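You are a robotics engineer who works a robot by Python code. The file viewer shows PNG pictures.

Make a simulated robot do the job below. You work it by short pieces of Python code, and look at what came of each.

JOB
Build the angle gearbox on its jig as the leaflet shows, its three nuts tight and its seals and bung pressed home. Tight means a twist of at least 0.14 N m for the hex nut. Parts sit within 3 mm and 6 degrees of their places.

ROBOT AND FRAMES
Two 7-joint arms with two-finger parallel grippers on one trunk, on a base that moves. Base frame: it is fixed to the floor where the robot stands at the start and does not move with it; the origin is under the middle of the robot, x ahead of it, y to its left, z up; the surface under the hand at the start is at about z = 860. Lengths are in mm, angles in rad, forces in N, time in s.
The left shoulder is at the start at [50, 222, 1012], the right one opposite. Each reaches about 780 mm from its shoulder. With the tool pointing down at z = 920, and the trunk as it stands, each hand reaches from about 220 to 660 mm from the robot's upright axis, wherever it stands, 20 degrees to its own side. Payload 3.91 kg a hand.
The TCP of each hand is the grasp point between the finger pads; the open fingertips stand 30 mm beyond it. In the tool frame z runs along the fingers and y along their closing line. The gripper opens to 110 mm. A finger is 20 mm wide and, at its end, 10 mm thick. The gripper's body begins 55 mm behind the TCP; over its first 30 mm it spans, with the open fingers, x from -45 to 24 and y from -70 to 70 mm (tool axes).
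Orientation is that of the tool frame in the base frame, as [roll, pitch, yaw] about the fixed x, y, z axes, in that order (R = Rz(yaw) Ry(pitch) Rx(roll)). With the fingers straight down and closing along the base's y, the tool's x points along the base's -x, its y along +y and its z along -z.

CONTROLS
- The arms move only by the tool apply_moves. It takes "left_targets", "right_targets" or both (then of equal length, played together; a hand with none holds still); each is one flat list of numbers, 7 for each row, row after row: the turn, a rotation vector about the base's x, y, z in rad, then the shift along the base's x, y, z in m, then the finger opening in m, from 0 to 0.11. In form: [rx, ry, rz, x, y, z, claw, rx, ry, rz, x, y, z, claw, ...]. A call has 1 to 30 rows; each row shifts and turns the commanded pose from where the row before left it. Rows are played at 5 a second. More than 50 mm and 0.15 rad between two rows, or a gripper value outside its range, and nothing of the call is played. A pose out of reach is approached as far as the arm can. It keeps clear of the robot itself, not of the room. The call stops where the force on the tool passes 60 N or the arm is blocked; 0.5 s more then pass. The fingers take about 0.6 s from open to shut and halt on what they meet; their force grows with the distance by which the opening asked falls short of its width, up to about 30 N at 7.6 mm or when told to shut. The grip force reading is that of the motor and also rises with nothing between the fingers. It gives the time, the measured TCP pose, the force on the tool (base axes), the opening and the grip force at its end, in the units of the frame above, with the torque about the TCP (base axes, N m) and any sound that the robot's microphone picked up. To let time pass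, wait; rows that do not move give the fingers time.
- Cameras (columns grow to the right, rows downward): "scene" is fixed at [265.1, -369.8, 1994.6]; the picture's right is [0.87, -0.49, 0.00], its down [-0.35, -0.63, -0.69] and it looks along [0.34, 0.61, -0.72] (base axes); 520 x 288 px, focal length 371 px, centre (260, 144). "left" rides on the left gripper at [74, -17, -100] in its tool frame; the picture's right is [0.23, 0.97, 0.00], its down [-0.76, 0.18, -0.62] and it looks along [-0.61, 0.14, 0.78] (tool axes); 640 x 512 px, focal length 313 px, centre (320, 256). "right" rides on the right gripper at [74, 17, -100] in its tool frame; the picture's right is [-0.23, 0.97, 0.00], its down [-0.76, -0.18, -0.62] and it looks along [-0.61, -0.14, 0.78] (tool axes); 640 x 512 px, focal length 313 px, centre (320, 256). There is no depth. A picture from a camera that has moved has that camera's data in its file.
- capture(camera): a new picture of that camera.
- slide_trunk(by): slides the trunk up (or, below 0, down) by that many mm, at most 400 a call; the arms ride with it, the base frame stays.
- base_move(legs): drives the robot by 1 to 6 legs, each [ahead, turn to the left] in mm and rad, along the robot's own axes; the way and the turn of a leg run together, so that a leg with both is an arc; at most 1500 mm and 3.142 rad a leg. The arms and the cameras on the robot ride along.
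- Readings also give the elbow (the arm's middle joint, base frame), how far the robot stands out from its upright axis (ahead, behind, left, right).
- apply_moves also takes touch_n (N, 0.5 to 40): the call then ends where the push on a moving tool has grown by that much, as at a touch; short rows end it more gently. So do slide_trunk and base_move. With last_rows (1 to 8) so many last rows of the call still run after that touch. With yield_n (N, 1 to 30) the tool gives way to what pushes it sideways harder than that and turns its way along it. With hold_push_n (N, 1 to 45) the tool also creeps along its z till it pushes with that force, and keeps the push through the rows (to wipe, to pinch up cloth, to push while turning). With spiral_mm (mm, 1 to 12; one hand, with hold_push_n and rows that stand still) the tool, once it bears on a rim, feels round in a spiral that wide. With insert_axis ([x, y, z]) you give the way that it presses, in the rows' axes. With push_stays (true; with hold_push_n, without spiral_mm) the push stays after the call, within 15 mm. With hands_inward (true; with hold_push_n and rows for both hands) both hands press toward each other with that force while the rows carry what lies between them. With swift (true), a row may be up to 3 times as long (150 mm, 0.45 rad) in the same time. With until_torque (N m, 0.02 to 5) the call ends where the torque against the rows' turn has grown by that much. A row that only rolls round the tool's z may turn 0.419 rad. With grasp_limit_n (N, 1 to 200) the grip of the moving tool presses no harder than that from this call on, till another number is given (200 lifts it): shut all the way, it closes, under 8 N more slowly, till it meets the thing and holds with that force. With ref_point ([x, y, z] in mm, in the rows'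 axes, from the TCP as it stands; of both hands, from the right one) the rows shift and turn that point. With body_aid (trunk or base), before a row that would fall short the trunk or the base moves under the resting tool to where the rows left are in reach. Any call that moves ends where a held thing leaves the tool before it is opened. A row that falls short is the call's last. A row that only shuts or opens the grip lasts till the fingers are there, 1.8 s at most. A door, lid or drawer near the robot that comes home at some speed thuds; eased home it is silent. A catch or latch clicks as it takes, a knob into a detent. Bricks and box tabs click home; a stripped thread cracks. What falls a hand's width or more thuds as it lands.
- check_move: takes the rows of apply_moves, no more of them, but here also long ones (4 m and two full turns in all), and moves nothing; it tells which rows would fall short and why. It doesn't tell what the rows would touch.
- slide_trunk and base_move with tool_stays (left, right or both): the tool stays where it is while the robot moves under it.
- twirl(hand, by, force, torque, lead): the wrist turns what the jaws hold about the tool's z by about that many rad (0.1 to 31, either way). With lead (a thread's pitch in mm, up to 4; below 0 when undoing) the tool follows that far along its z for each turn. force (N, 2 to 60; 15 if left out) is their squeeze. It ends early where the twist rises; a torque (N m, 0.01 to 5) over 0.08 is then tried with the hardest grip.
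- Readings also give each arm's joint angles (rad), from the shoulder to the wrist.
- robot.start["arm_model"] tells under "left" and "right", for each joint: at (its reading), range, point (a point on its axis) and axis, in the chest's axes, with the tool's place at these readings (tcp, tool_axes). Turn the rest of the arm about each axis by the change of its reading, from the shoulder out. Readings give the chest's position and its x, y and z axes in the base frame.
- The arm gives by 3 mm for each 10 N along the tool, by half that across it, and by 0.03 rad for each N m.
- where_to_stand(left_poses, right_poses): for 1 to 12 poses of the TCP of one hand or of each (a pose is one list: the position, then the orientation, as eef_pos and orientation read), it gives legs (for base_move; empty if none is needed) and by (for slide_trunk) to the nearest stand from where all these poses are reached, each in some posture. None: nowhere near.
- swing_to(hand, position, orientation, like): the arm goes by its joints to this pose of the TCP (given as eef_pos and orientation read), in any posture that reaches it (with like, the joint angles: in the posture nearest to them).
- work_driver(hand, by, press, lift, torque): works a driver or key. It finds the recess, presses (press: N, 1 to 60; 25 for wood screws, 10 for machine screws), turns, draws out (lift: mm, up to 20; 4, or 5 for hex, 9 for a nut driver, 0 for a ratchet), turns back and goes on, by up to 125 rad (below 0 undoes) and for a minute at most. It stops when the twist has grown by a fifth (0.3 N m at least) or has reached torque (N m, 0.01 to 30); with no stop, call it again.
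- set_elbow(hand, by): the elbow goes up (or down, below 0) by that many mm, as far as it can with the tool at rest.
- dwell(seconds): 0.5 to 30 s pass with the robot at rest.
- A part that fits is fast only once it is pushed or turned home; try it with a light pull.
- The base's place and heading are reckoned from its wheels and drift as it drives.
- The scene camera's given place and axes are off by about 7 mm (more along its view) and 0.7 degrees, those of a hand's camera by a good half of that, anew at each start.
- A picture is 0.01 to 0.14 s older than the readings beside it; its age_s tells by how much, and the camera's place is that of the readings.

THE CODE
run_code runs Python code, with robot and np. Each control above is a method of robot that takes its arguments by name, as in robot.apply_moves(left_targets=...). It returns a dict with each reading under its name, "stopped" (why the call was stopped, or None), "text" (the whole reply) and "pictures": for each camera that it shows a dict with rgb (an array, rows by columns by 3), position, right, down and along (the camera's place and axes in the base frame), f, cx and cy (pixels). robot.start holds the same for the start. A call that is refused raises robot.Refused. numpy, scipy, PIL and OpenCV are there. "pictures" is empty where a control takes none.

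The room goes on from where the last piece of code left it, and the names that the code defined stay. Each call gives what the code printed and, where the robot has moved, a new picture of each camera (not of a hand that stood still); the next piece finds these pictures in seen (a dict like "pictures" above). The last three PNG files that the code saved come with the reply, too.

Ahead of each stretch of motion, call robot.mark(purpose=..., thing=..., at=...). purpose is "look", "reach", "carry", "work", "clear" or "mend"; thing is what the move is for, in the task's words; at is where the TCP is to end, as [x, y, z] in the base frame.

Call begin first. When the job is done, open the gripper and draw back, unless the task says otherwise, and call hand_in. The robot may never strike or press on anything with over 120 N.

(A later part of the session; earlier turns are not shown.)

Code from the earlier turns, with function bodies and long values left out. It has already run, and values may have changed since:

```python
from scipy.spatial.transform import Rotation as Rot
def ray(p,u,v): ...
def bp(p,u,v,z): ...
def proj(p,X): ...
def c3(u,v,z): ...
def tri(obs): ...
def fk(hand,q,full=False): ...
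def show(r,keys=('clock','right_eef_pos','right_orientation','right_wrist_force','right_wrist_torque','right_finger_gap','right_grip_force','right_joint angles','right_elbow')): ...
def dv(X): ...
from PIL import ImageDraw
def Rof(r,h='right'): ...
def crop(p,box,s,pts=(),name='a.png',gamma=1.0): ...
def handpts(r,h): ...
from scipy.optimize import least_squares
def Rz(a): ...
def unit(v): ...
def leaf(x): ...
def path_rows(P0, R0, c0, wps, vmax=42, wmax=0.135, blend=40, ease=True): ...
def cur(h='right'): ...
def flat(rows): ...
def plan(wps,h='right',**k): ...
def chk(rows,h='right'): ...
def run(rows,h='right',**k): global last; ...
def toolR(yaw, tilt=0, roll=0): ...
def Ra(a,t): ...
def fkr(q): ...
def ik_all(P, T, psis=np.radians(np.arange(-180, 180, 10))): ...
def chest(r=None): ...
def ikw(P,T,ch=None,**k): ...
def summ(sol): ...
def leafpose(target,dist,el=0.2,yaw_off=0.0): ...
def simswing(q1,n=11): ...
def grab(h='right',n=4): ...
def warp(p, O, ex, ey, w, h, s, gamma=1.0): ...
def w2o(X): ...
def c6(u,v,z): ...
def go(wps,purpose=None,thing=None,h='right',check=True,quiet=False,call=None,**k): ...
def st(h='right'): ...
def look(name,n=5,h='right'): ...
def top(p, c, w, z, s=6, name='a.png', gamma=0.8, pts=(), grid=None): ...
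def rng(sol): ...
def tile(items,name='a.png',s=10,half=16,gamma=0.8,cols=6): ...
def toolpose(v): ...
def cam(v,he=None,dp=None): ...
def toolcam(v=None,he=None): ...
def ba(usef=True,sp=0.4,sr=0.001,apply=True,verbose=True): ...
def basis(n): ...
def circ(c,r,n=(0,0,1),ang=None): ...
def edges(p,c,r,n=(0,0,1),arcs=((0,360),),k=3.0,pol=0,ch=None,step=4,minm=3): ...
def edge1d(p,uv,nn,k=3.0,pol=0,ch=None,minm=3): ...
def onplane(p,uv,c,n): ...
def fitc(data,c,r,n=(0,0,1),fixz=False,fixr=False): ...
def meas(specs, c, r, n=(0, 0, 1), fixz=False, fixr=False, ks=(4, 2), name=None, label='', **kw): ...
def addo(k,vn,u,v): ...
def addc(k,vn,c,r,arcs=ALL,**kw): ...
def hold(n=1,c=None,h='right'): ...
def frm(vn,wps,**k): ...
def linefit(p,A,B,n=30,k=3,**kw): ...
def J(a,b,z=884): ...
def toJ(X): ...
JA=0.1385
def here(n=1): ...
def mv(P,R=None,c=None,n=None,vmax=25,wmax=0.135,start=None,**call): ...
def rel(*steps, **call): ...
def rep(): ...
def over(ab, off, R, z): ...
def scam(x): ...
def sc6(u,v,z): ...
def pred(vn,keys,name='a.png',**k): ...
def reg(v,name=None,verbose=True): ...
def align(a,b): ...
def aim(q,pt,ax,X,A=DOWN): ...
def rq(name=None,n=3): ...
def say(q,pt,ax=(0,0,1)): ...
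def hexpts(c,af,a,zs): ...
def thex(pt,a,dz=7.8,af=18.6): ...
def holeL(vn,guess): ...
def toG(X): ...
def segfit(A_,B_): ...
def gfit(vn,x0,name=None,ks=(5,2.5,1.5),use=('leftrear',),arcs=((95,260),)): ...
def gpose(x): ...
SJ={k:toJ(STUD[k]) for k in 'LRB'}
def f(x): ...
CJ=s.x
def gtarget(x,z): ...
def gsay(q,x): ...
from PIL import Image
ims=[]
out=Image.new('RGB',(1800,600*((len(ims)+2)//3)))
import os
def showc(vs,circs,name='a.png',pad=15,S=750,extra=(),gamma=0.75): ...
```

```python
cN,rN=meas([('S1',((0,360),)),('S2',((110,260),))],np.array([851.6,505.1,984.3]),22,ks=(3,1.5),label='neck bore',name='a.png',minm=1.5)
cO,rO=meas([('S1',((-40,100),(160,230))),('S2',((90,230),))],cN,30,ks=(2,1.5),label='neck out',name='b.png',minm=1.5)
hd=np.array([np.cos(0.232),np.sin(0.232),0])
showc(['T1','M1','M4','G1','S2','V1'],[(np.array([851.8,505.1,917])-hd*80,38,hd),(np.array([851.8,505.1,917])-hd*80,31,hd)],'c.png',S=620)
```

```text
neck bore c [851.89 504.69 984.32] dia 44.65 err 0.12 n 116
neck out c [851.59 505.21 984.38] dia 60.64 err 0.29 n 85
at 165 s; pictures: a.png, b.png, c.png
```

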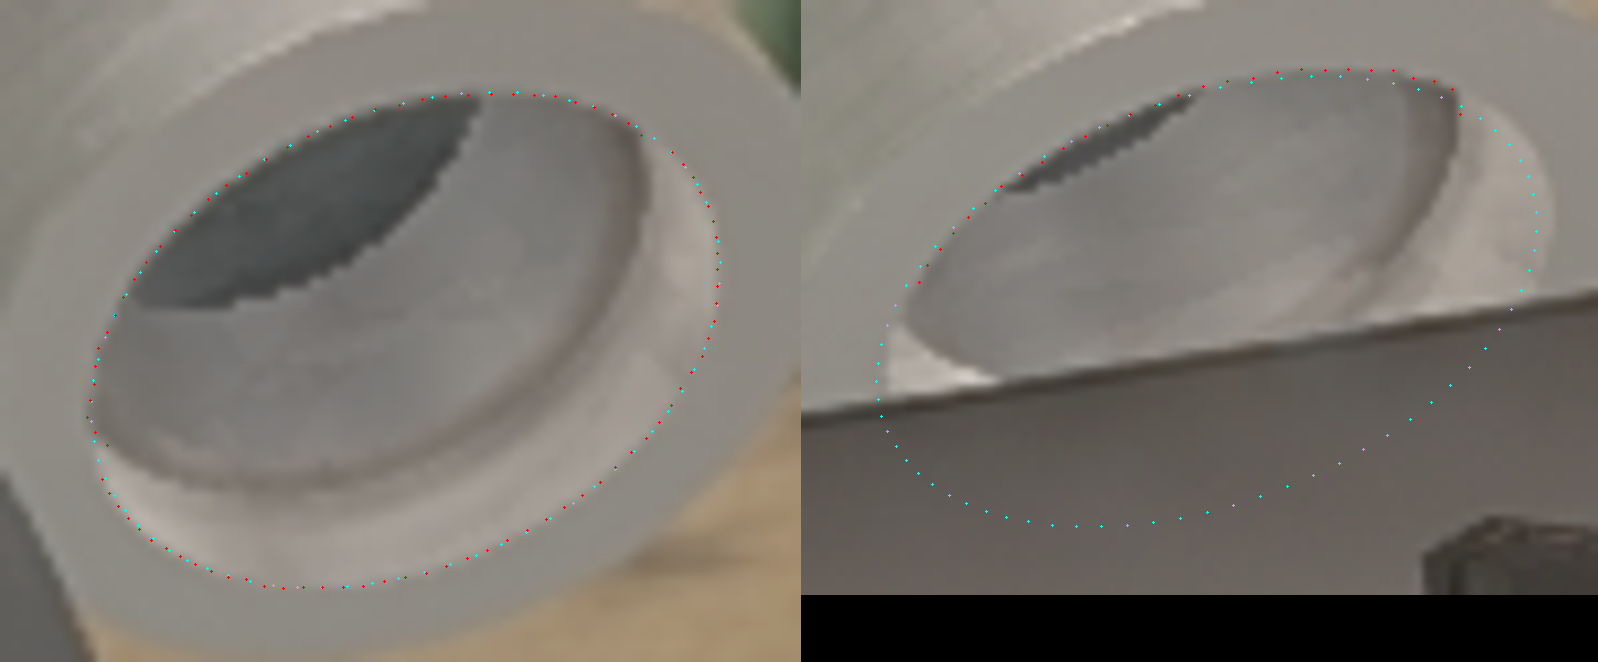

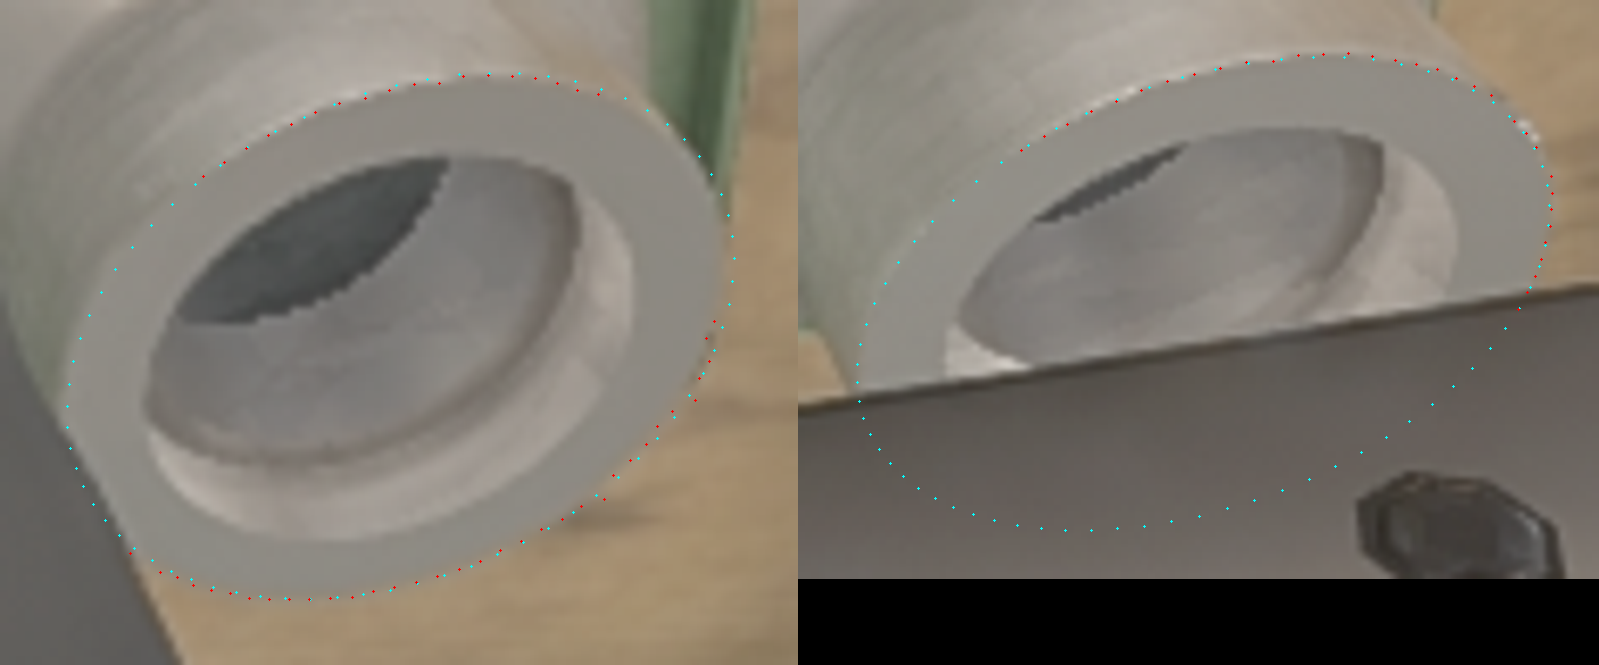

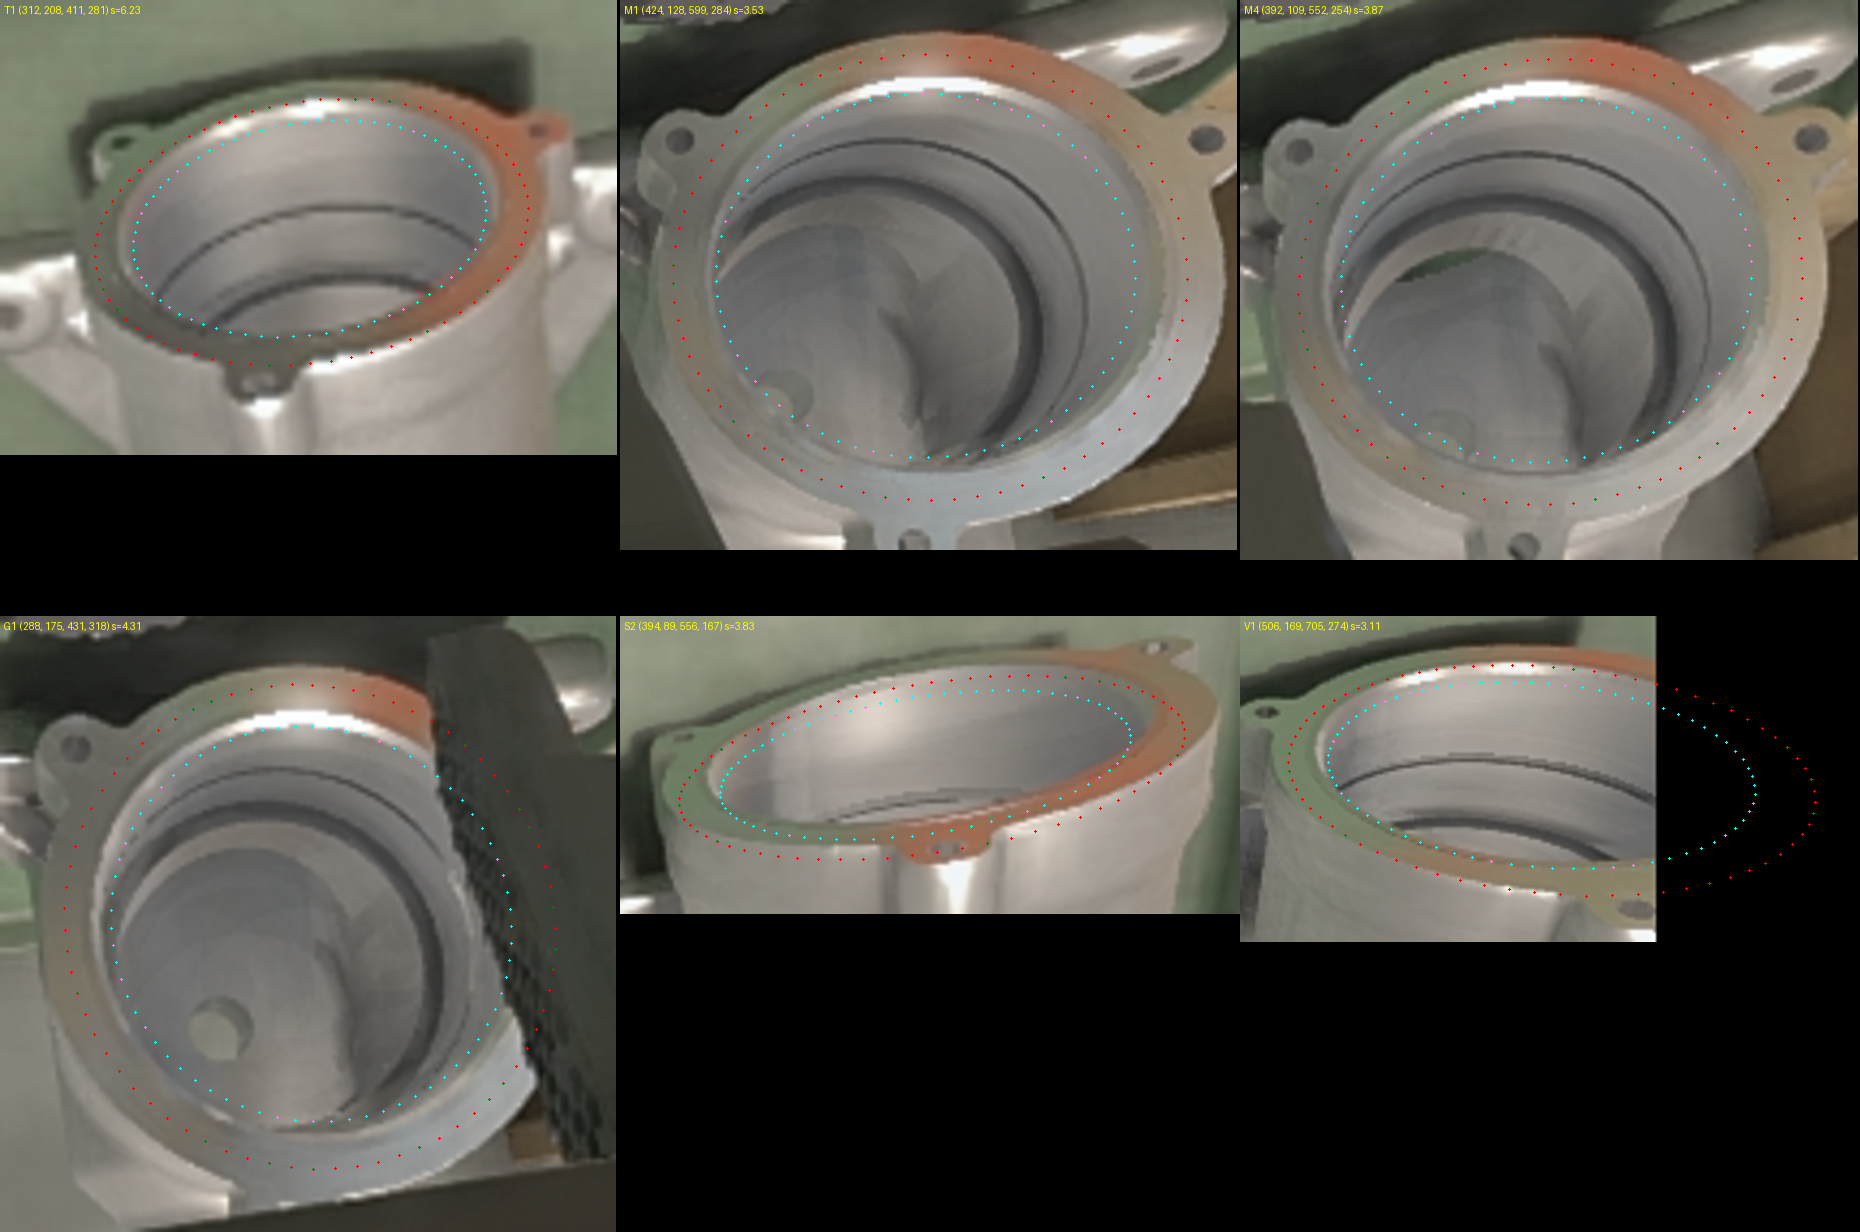

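```python
print(basis(hd))
c0=np.array([851.8,505.1,917])-hd*83
# angle 0 = +y side, 90 = up
sp=[('M1',((-20,75),(105,130),(235,315))),('M4',((-20,60),(225,315))),('G1',((110,190),(225,290))),('T1',((225,315),)),('S2',((-10,10),(230,310)))]
cP,rP=meas(sp,c0,41,hd,ks=(4,2,1.5),label='port out',name='a.png',minm=1.5)
print((cP-np.r_[cN[:2],0])@np.array([hd,np.cross([0,0,1],hd),[0,0,1]]).T)
```

```text
(array([-0.23 ,  0.973,  0.   ]), array([ 0., -0.,  1.]), array([0.973, 0.23 , 0.   ]))
port out c [772.69 486.52 917.7 ] dia 83.57 err 0.46 n 140
[-81.259   0.518 917.705]
at 165 s; pictures: none, as the robot has not moved
```

```python
showc(['M1','M4','G1','T1'],[(cP,rP,hd),(cP,33.7,hd),(cP+hd*2.5,31.5,hd),(cP+hd*22,31.5,hd),(cP+hd*38,31.5,hd),(cP+hd*38,27,hd)],'c.png',S=940,pad=8)
```

```text
at 165 s; pictures: c.png
```

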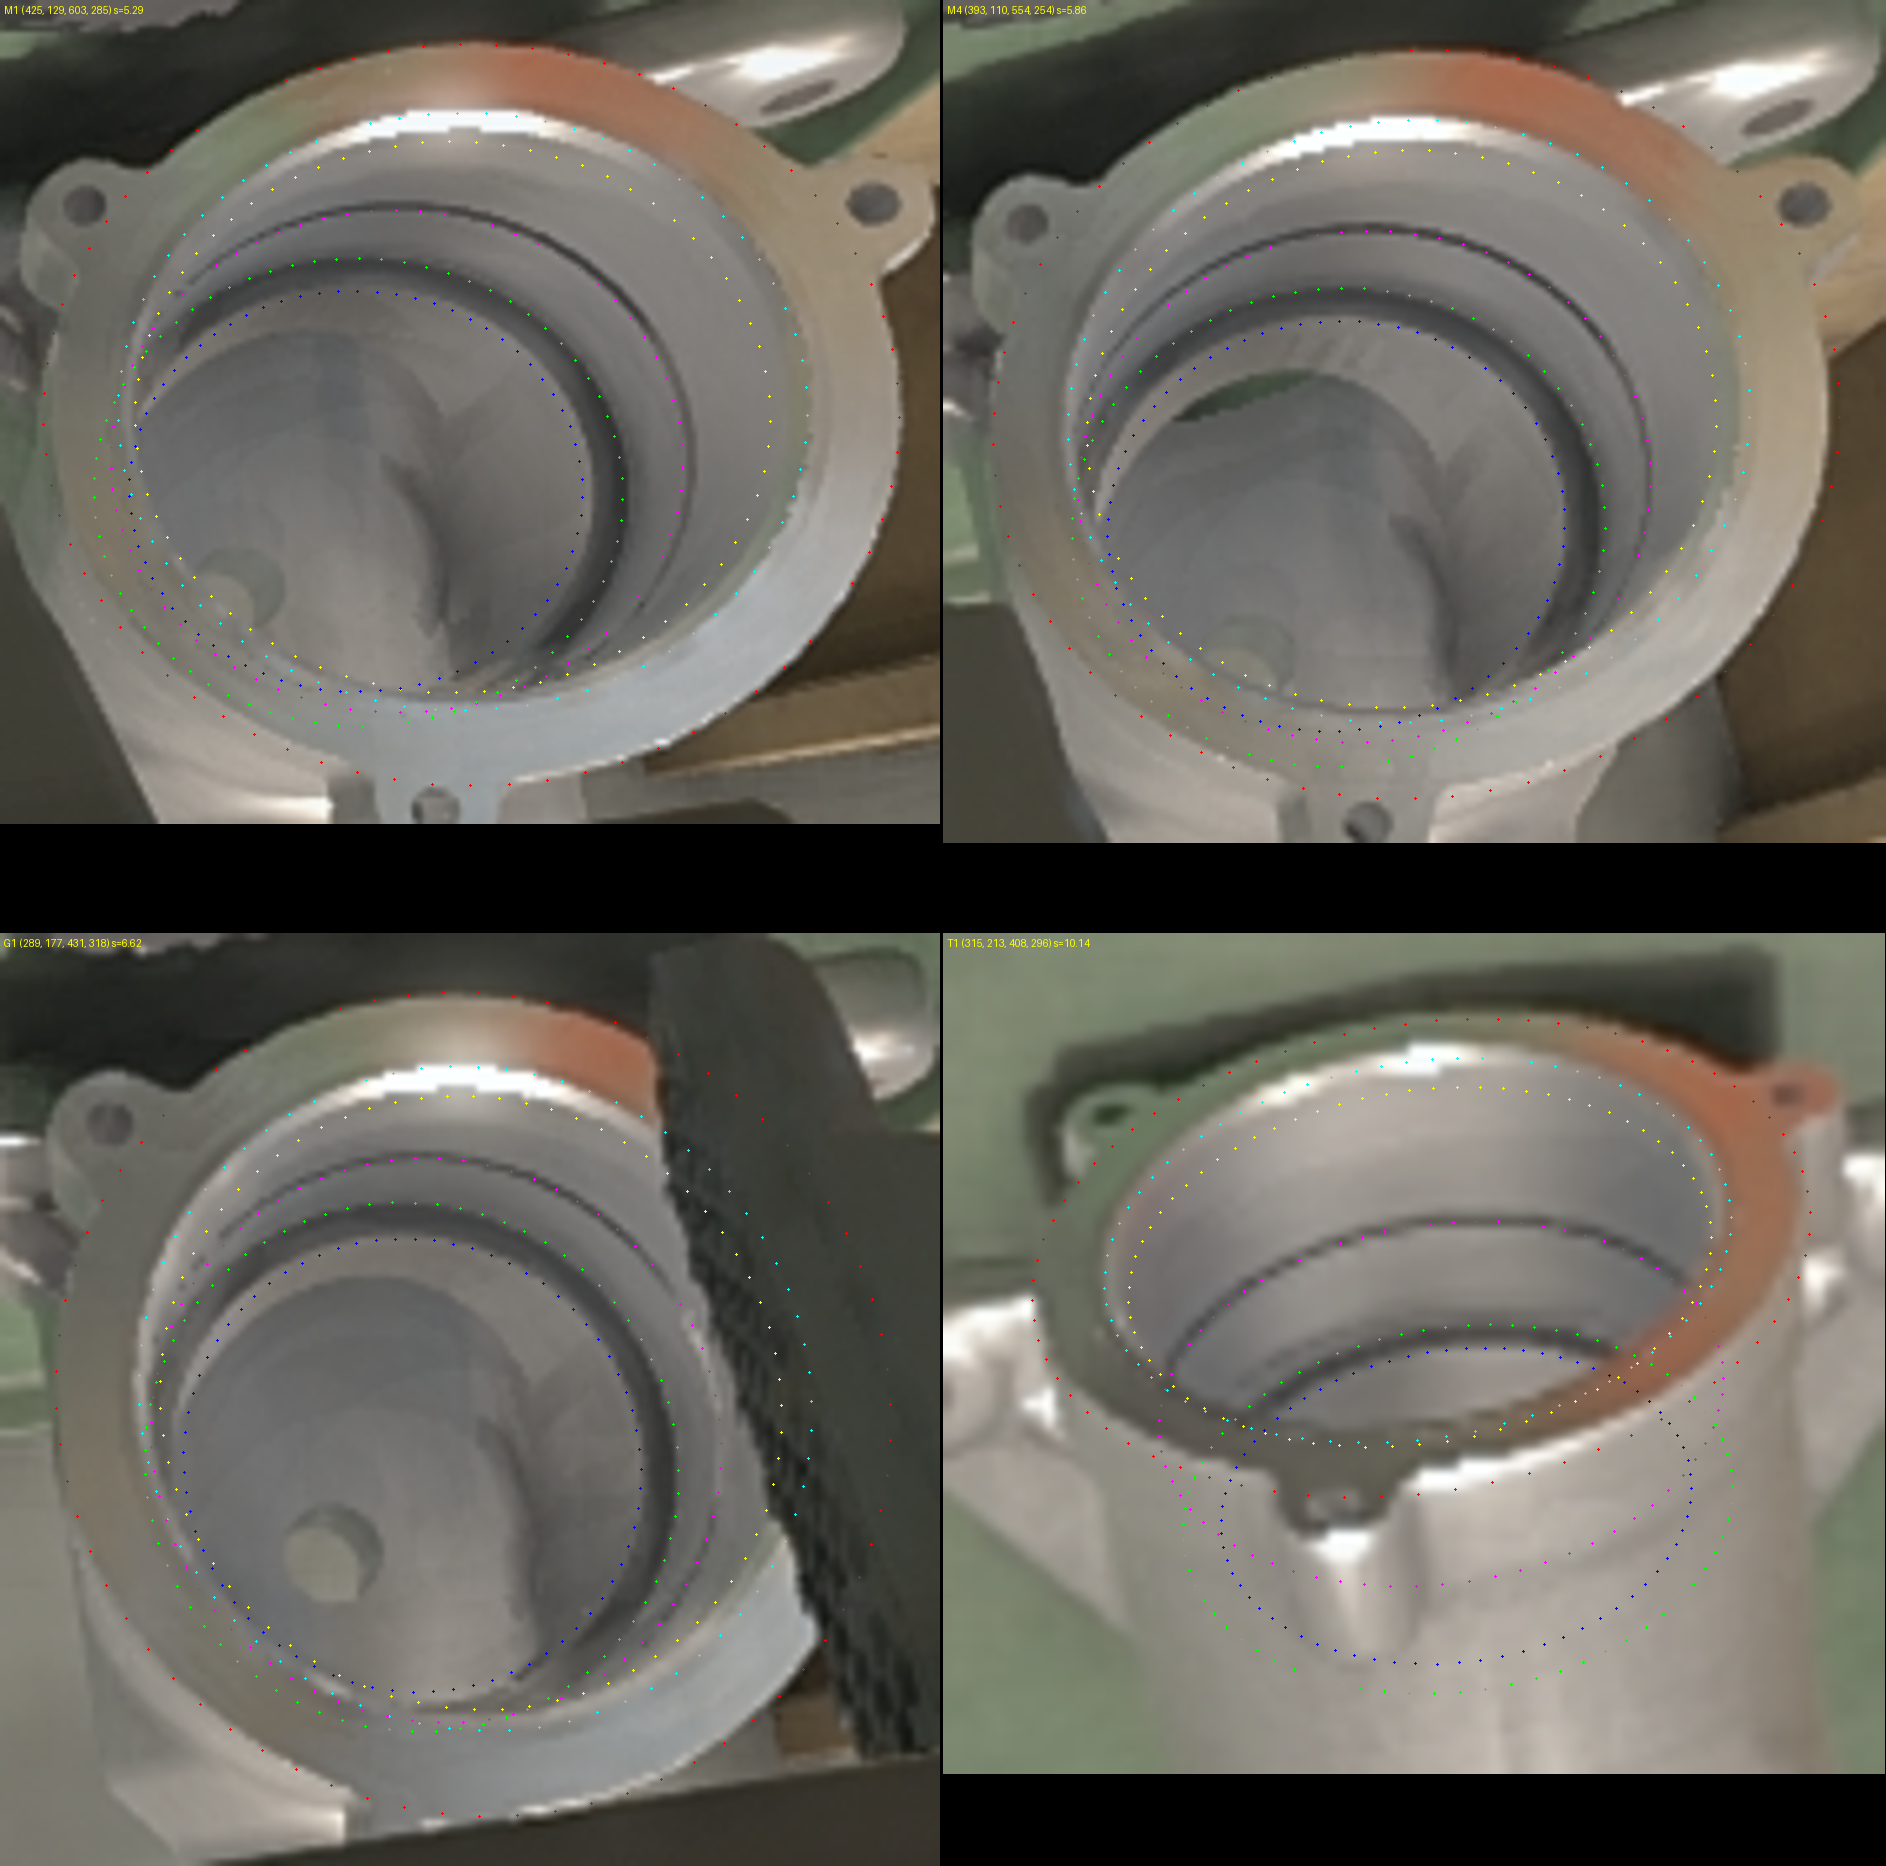

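```python
HC=np.array([851.7,505.0,0]);Z=np.array([0,0,1.])
showc(['S1','M4'],[(HC+Z*984.3,30.2),(HC+Z*964,30.2),(HC+Z*958,32),(HC+Z*950,38),(HC+Z*920,38)],'c.png',S=940,pad=20)
```

```text
at 165 s; pictures: c.png
```

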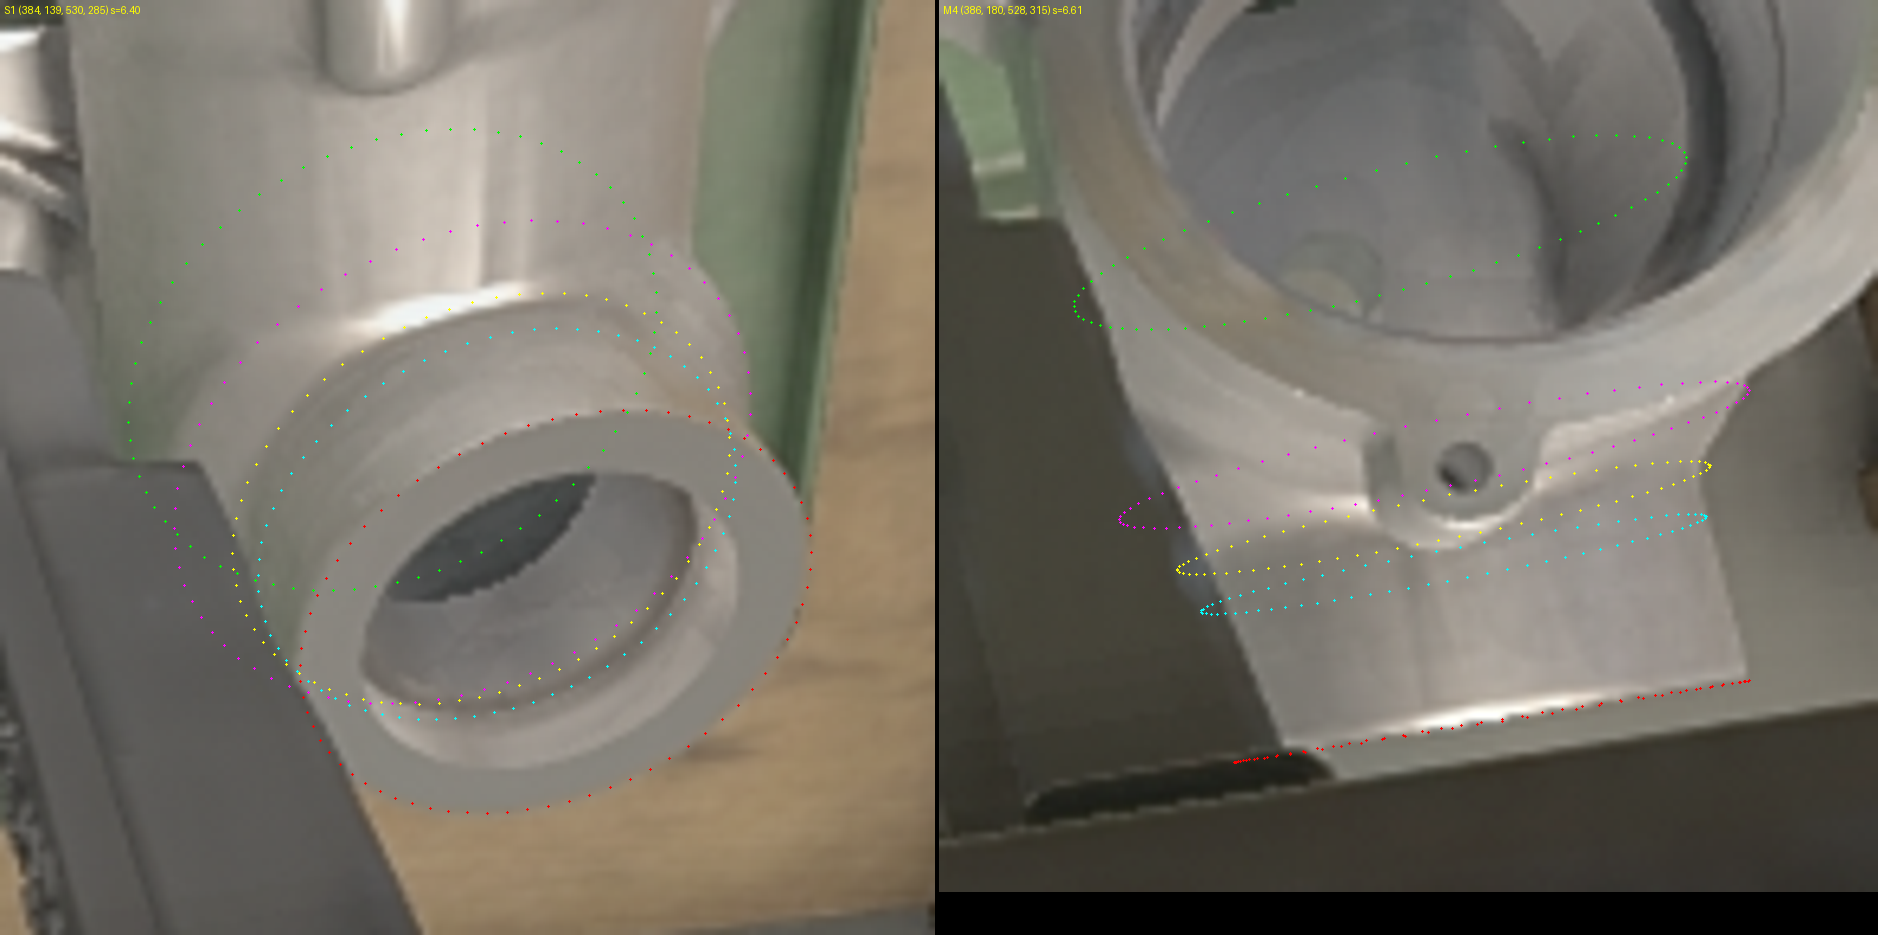

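```python
P0,R0=cur()
for tl in (0,10,15,20):
    R=toolR(0.232,np.radians(tl));Rj=toolR(JA,np.radians(tl))
    G=HC+Z*972-R[:,2]*19
    off=G-(HC+Z*863.3)
    Gj=J(CJ[0],CJ[1],897.8)+Rz(JA-0.232)@off
    w=[(P0+[-3,3,60],R0,60),(P0+[0,-20,190],toolR(-0.6,np.radians(15)),80),(G+[-60,20,130],R,90),(G+[0,0,50],R,90),(G,R,90),(G+[0,0,30],R,90),(G+[-120,30,190],R,90),(Gj+[0,0,175],Rj,90),(Gj,Rj,90)]
    print(tl,G.round(1),Gj.round(1));c=chk(plan(w))
```

```text
0 [851.7 505.  991. ] [ 550.2  718.1 1025.5]
35 rows: every row is in reach
10 [848.5 504.2 990.7] [ 546.9  717.7 1025.2]
35 rows: every row is in reach
15 [846.9 503.9 990.4] [ 545.3  717.4 1024.9]
35 rows: every row is in reach
20 [845.4 503.5 989.9] [ 543.7  717.2 1024.4]
35 rows: every row is in reach
at 165 s; pictures: scene
```

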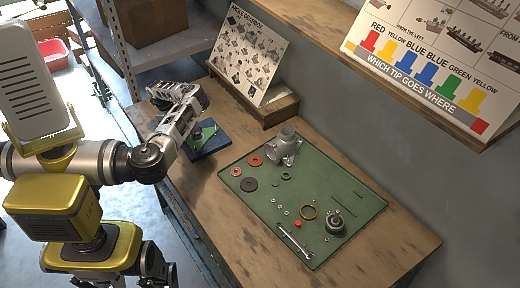

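```python
P0,R0=cur()
RH=toolR(0.232,0);G=HC+Z*992
w=[(P0+[-3,3,60],R0,45),(P0+[0,-10,190],toolR(-0.65,np.radians(15)),60),(G+[-70,35,125],RH,84),(G+[0,0,45],RH,84)]
go(w,'reach','housing')
look('H1');q=cam('H1')
hL=np.array([798.4,558.2,877.5]);hR=np.array([827.8,433.7,877.5])
showc(['H1'],[(HC+Z*984.3,30.2),(HC+Z*984.3,22.3),(hL,4.7),(hR,4.7),(cP,41.5,hd)],'c.png',S=1500,pad=25)
```

```text
18 rows: every row is in reach
stop: None t 168.8 P [852.0, 505.4, 1037.1] z [-0.003  0.001 -1.   ] y [-0.23   0.973  0.002] F [0.2, 0.3, -0.9] T [-0.01, 0.02, 0.0] gap 83.8 gf 0.0 
   q [1.716, 1.187, -1.819, 0.808, 1.689, -1.527, 0.449] elb [616.5, 340.6, 1240.2] chest z 1224.5
   > right joints allow a turn about the tool's z of: [2.443, -3.316]
at 169 s; pictures: scene, right, c.png
```

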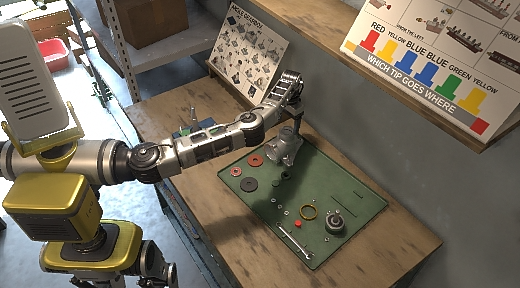

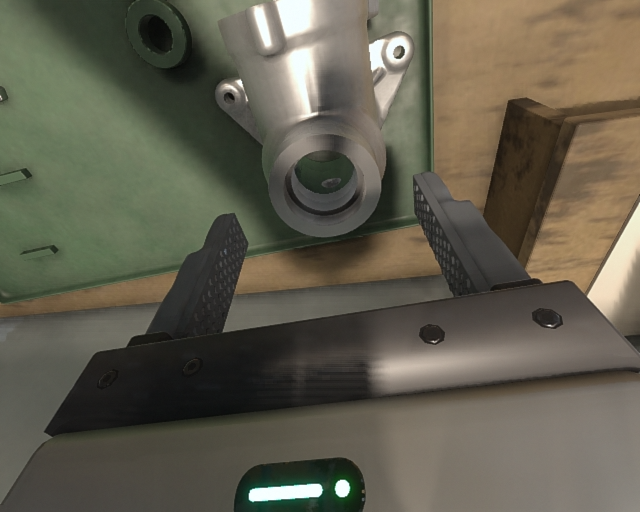

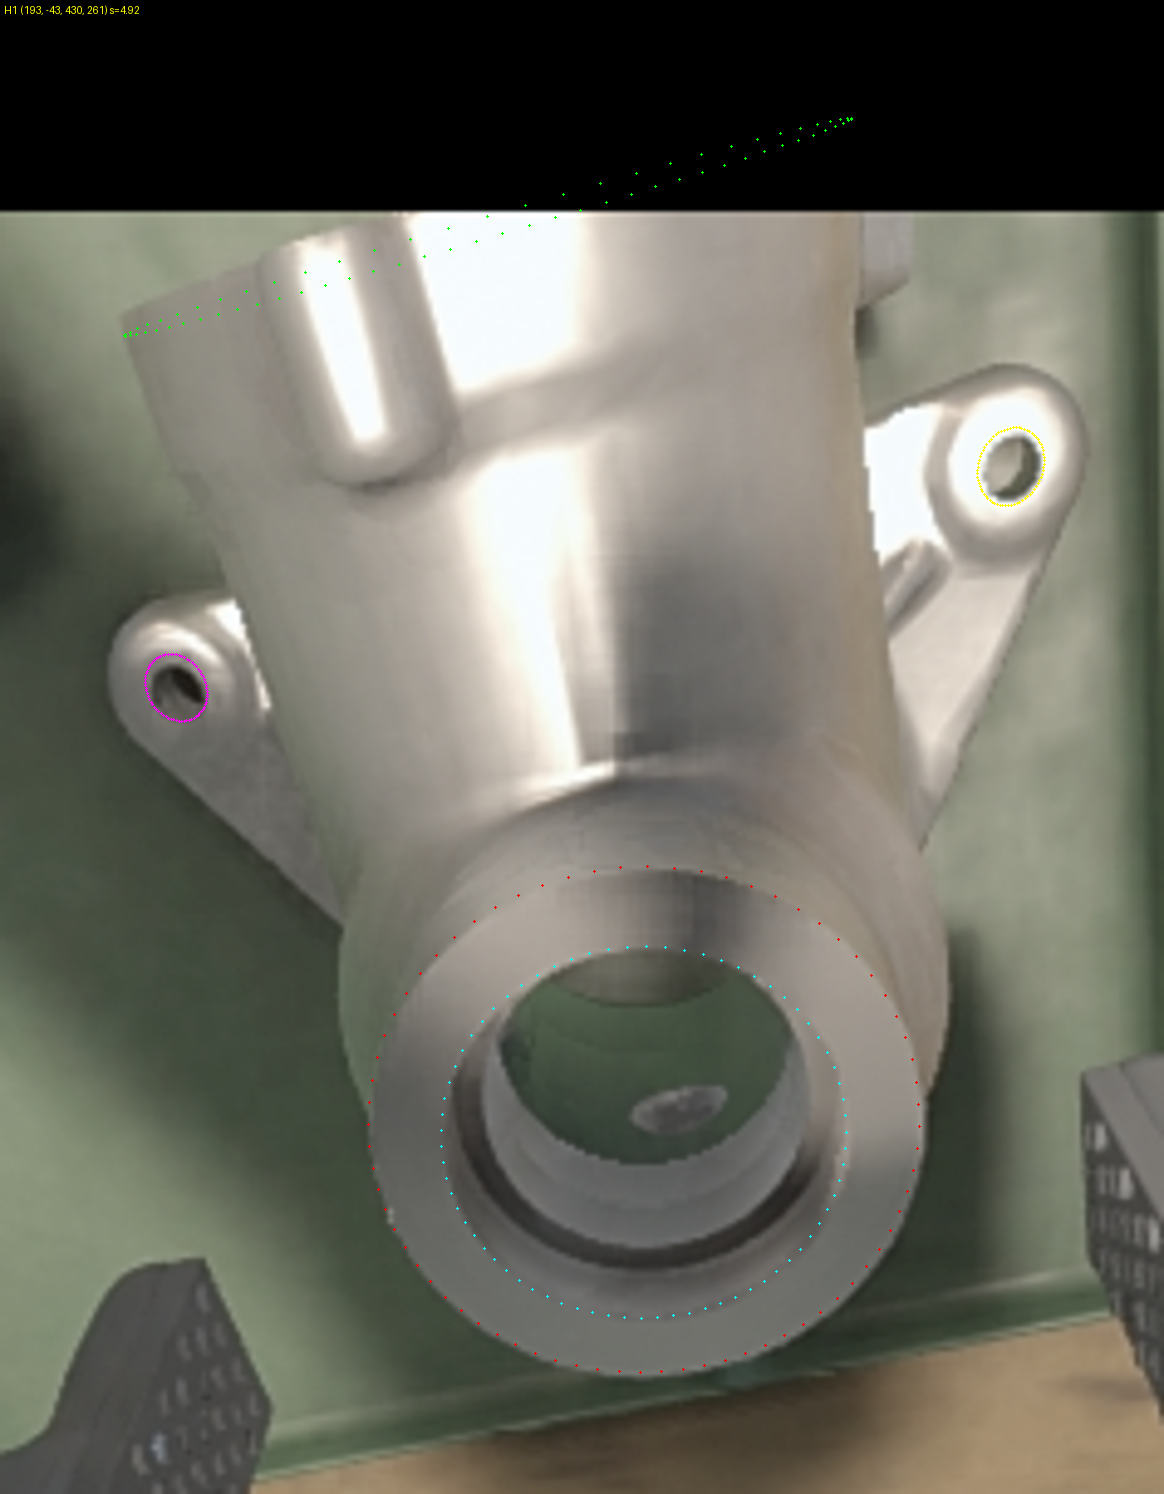

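```python
c1,r1=meas([('H1',((-110,110),))],HC+Z*984.3,30.3,fixz=True,ks=(2.5,1.5),label='neck out',minm=1.5)
c2,r2=meas([('H1',((0,360),))],HC+Z*984.3,22.3,fixz=True,ks=(2,1.5),label='neck in',minm=1.0,name='a.png')
eL,_=meas([('H1',((0,360),))],hL,4.2,fixz=True,ks=(2,1.5),label='L',minm=1.5,step=10,pol=1)
eR,_=meas([('H1',((0,360),))],hR,4.2,fixz=True,ks=(2,1.5),label='R',minm=1.5,step=10,pol=1)
print('heading',np.arctan2(-(eL-eR)[0],(eL-eR)[1]),np.linalg.norm(eL-eR))
showc(['H1'],[(c2,r2),(c2-Z*12,r2),(c2-Z*12,19)],'b.png',S=1000,pad=10)
q=cam('H1')
G=np.r_[c1[:2],992.0]
q=mv(G,RH,72,vmax=22,start=q,touch_n=6)
look('H2')
```

```text
neck out c [852.13 505.49 984.3 ] dia 60.97 err 0.14 n 55
neck in c [852.17 505.46 984.3 ] dia 44.72 err 0.14 n 83
L c [798.59 558.53 877.5 ] dia 7.99 err 0.08 n 36
R c [828.75 433.81 877.5 ] dia 8.18 err 0.09 n 36
heading 0.2372592698628866 128.315990337936
  now [851.34 505.51 991.22] J [ 269.79 -251.53  991.22] z [-0.002 -0.001 -1.   ] F [-0.1, 0.7, 1.0] T [0.0, -0.07, 0.0] gap 71.8 None
at 171 s; pictures: scene, right, a.png, b.png
```

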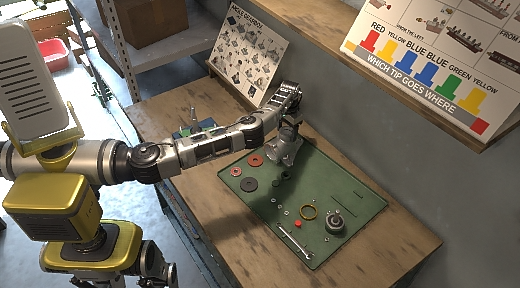

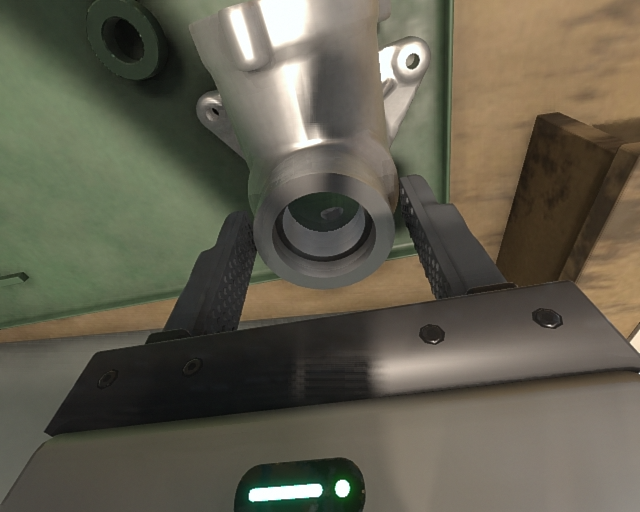

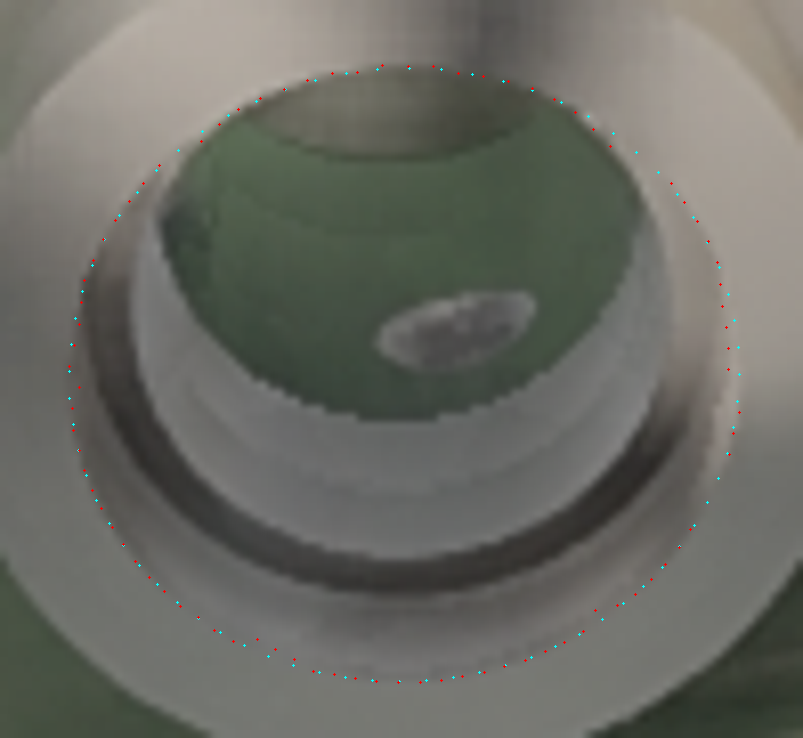

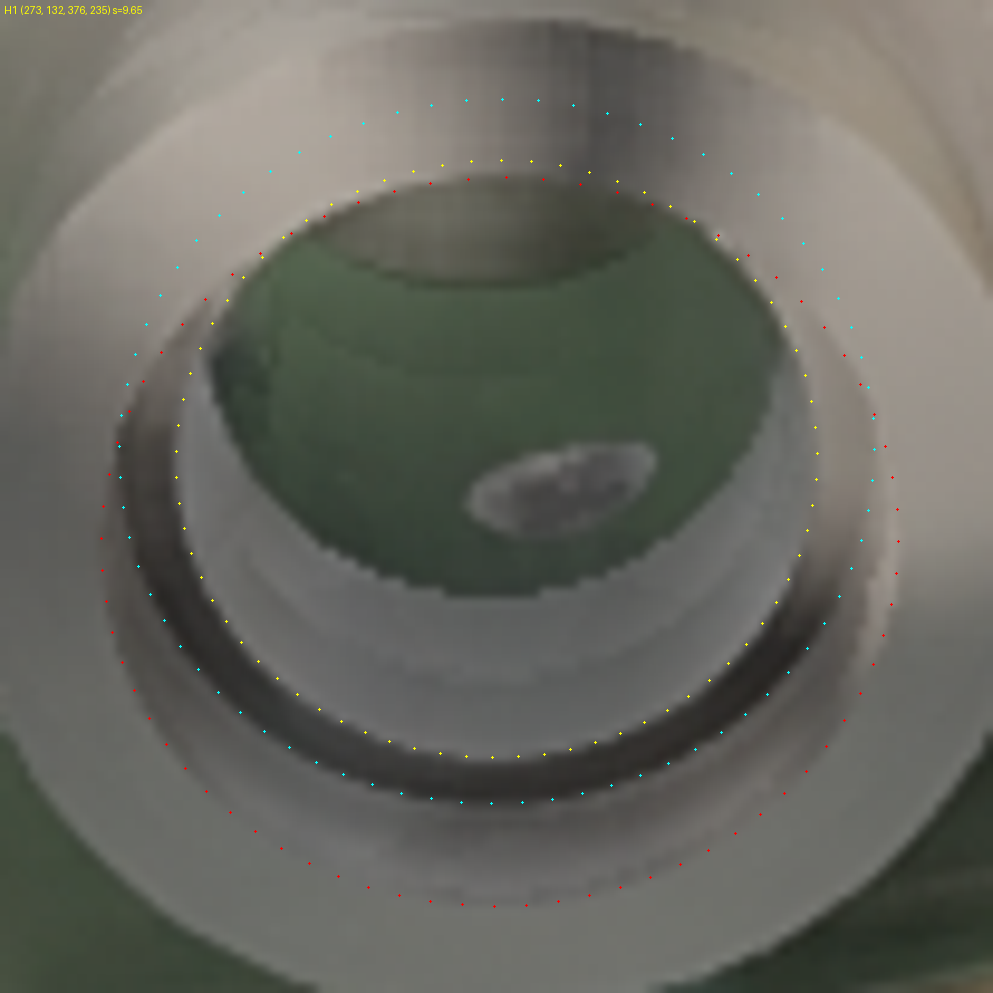

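```python
q=rel((0.5,0,0,58),(0,0,0,0),(0,0,0,0))
look('H3')
robot.mark(purpose='carry',thing='housing onto the studs',at=[float(x) for x in J(CJ[0],CJ[1],1026)])
q=rel((0,0,4),(0,0,10),(-2,0,16),(-3,1,10),(0,0,0),(0,0,0))
look('H4')
a=cam('H3')['rgb'];b=cam('H4')['rgb']
Image.fromarray(np.hstack([a[:320,170:460],b[:320,170:460]])).resize((1740,960),Image.BICUBIC).save('a.png')
```

```text
now [851.76 504.96 991.3 ] J [ 270.13 -252.14  991.3 ] z [-0.003 -0.002 -1.   ] F [-0.8, -1.5, 1.2] T [-0.25, 0.13, 0.02] gap 61.9 gf 30.3 None
  now [ 849.21  506.87 1033.1 ] J [ 267.87 -249.89 1033.1 ] z [ 0.001  0.001 -1.   ] F [0.6, 0.1, -12.4] T [0.01, -0.12, -0.02] gap 61.9 gf 30.1 None
at 174 s; pictures: scene, right, a.png
```

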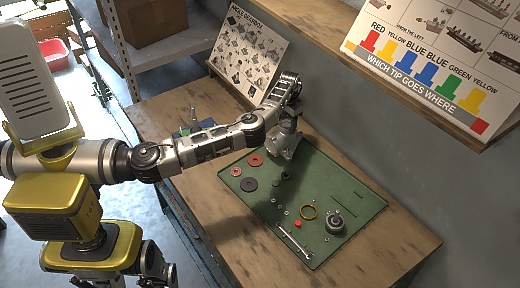

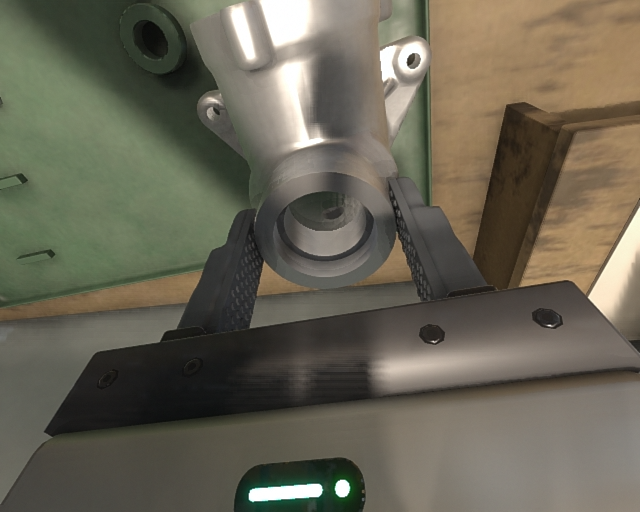

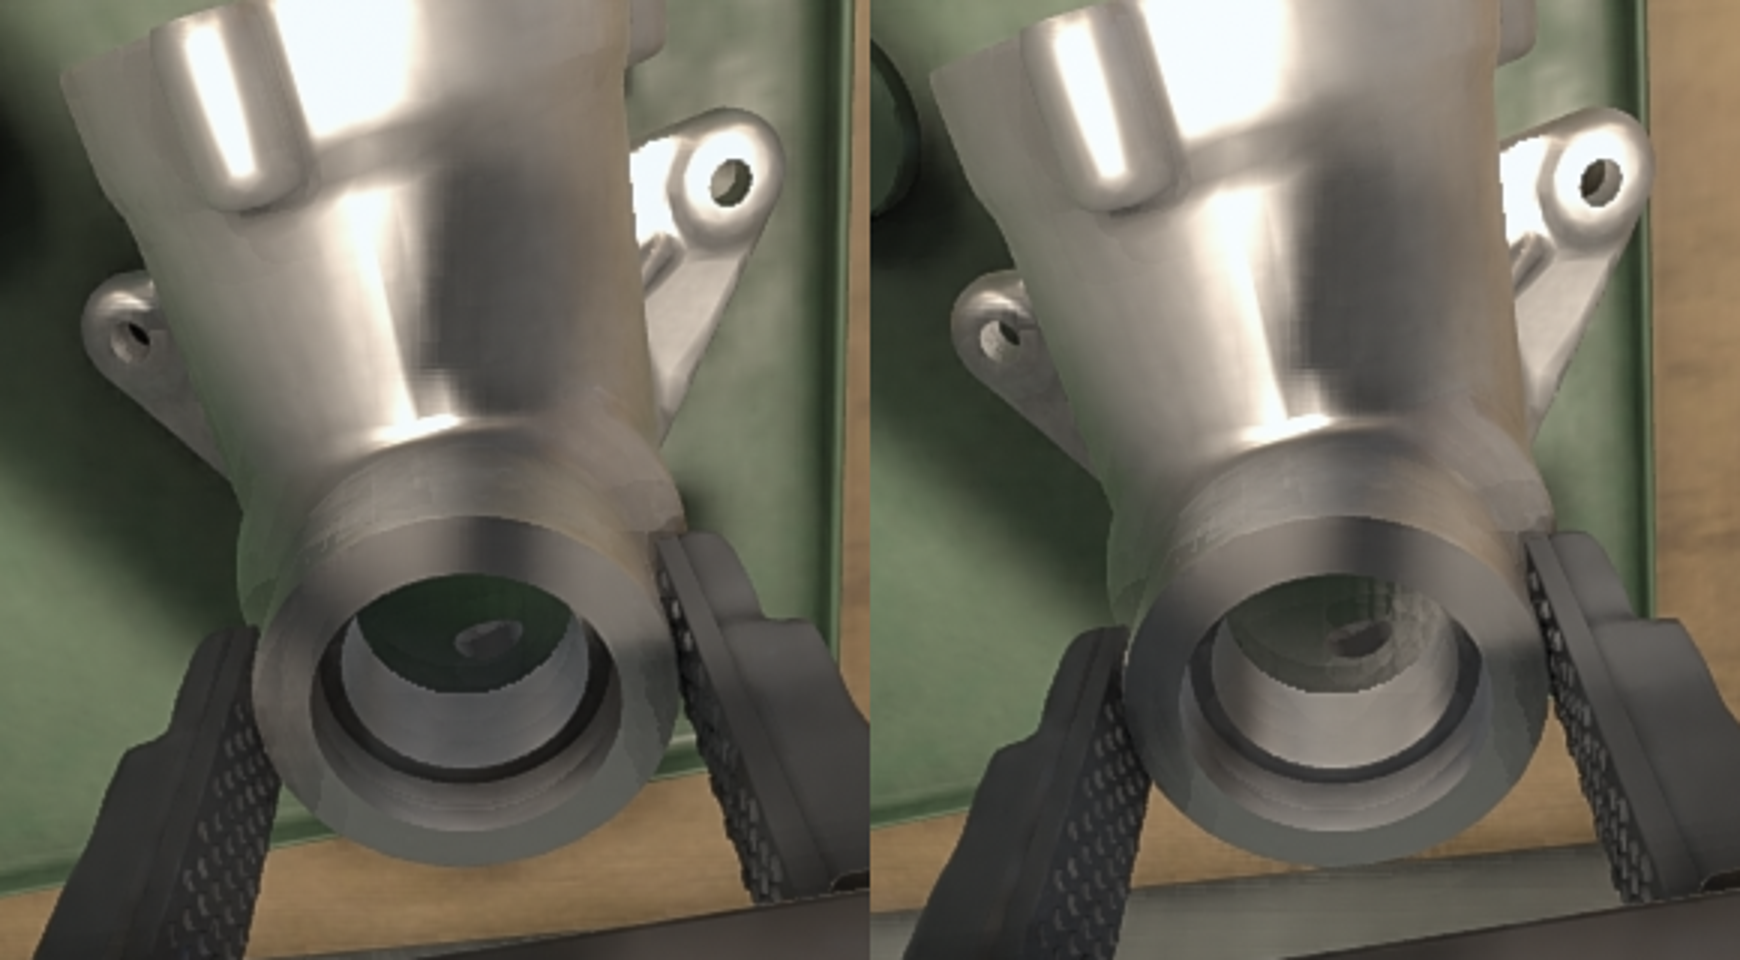

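```python
HM={'L':np.array([-39.6,64.1,14.2]),'R':np.array([-39.6,-64.1,14.2]),'B':np.array([87.8,0,14.2]),'N':np.array([0,0,121.])}
def ffit(tc,o0,R0,feats,ks=(3,2,1.5),sp=(1,1,1),sr=(0.02,0.02,0.03),name=None,verbose=True):
    # fits a rigid model (circles: c,r,n,arcs,pol,step) to one or more cameras; returns origin and rotation in the cameras' frame
    tcs=tc if isinstance(tc,list) else [tc];fs=feats if isinstance(tc,list) else [feats]
    x=np.zeros(6)
    def pose(x): return o0+x[:3],Rot.from_rotvec(x[3:]).as_matrix()@R0
    for k in ks:
        o,R=pose(x);E=[[edges(p,o+R@f[0],f[1],R@f[2],f[3],k,pol=f[4],step=f[5],minm=1.2) for f in ff] for p,ff in zip(tcs,fs)]
        def fun(x):
            o,R=pose(x);res=[]
            for p,ff,EE in zip(tcs,fs,E):
              for f,e in zip(ff,EE):
                if not len(e): continue
                c=o+R@f[0];n=R@f[2];W=onplane(p,e,c,n);Wn=c+(W-c)*f[1]/np.linalg.norm(W-c,axis=1)[:,None];t=proj(p,Wn+np.cross(n,Wn-c)*0.01)-proj(p,Wn);t/=np.linalg.norm(t,axis=1)[:,None]
                d=e-proj(p,Wn);res+=list(d[:,0]*t[:,1]-d[:,1]*t[:,0])
            return np.r_[res,x[:3]/sp,x[3:]/sr]
        s=least_squares(fun,x,loss='soft_l1',f_scale=0.4,x_scale=[1,1,1,.01,.01,.01]);x=s.x
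    o,R=pose(x)
    if verbose: print('fit d',x[:3].round(2),'deg',np.degrees(x[3:]).round(2),'err',np.median(np.abs(s.fun)).round(2),[[len(e) for e in EE] for EE in E])
    if name: showc(tcs,[(o+R@f[0],f[1],R@f[2]) for f in fs[0]],name,S=1400//len(tcs))
    return o,R
q=cam('H2');Ow=np.array([852.15,505.47,863.3]);Rw=Rz(0.237)
HF=[(HM['N'],30.45,Z,((0,360),),0,4),(HM['N'],22.35,Z,((0,360),),0,6),(HM['L'],4.05,Z,((0,360),),1,10),(HM['R'],4.05,Z,((0,360),),0,10)]
for v in ('H2','H3'):
    o,R=ffit(cam(v),Ow,Rw,HF)
q=cam('H3');oh=q['R'].T@(Ow-q['P']);Rh=q['R'].T@Rw
oh,Rh=ffit(toolcam('H4'),oh,Rh,HF,name='a.png');print(oh.round(2),Rh.round(4))
def htarget(z): 
    R=Rz(JA+CJ[2])@Rh.T;return J(CJ[0],CJ[1],z)-R@oh,R
def hsay(q):
    for k in 'LRB':
        X=toJ(q['P']+q['R']@(oh+Rh@(HM[k]*[1,1,0])));print('  ',k,(X[:2]-SJ[k][:2]).round(2),X[2].round(1),end='')
    print('  centre',toJ(q['P']+q['R']@oh).round(2))
P,R=htarget(1078);print(P)
P0,_=cur()
w=[(P0+[-50,10,110],RH,0),(np.array([690,590,P[2]+5]),R,0),(P,R,0)]
c=chk(plan(w,vmax=30))
```

```text
fit d [-0.22 -0.6  -1.28] deg [-0.06 -0.01  0.07] err 0.19 [[85, 59, 36, 34]]
fit d [-0.01 -0.56 -1.3 ] deg [-0.04 -0.04  0.01] err 0.19 [[87, 57, 36, 33]]
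fit d [ 0.19 -0.5   1.32] deg [ 0.03  0.01 -0.02] err 0.21 [[85, 59, 36, 33]]
[ -0.67   0.04 129.32] [[-1.     0.007  0.003]
 [ 0.007  1.    -0.   ]
 [-0.003 -0.    -1.   ]]
[ 549.851  718.086 1207.319]
17 rows: every row is in reach
at 174 s; pictures: scene, a.png
```

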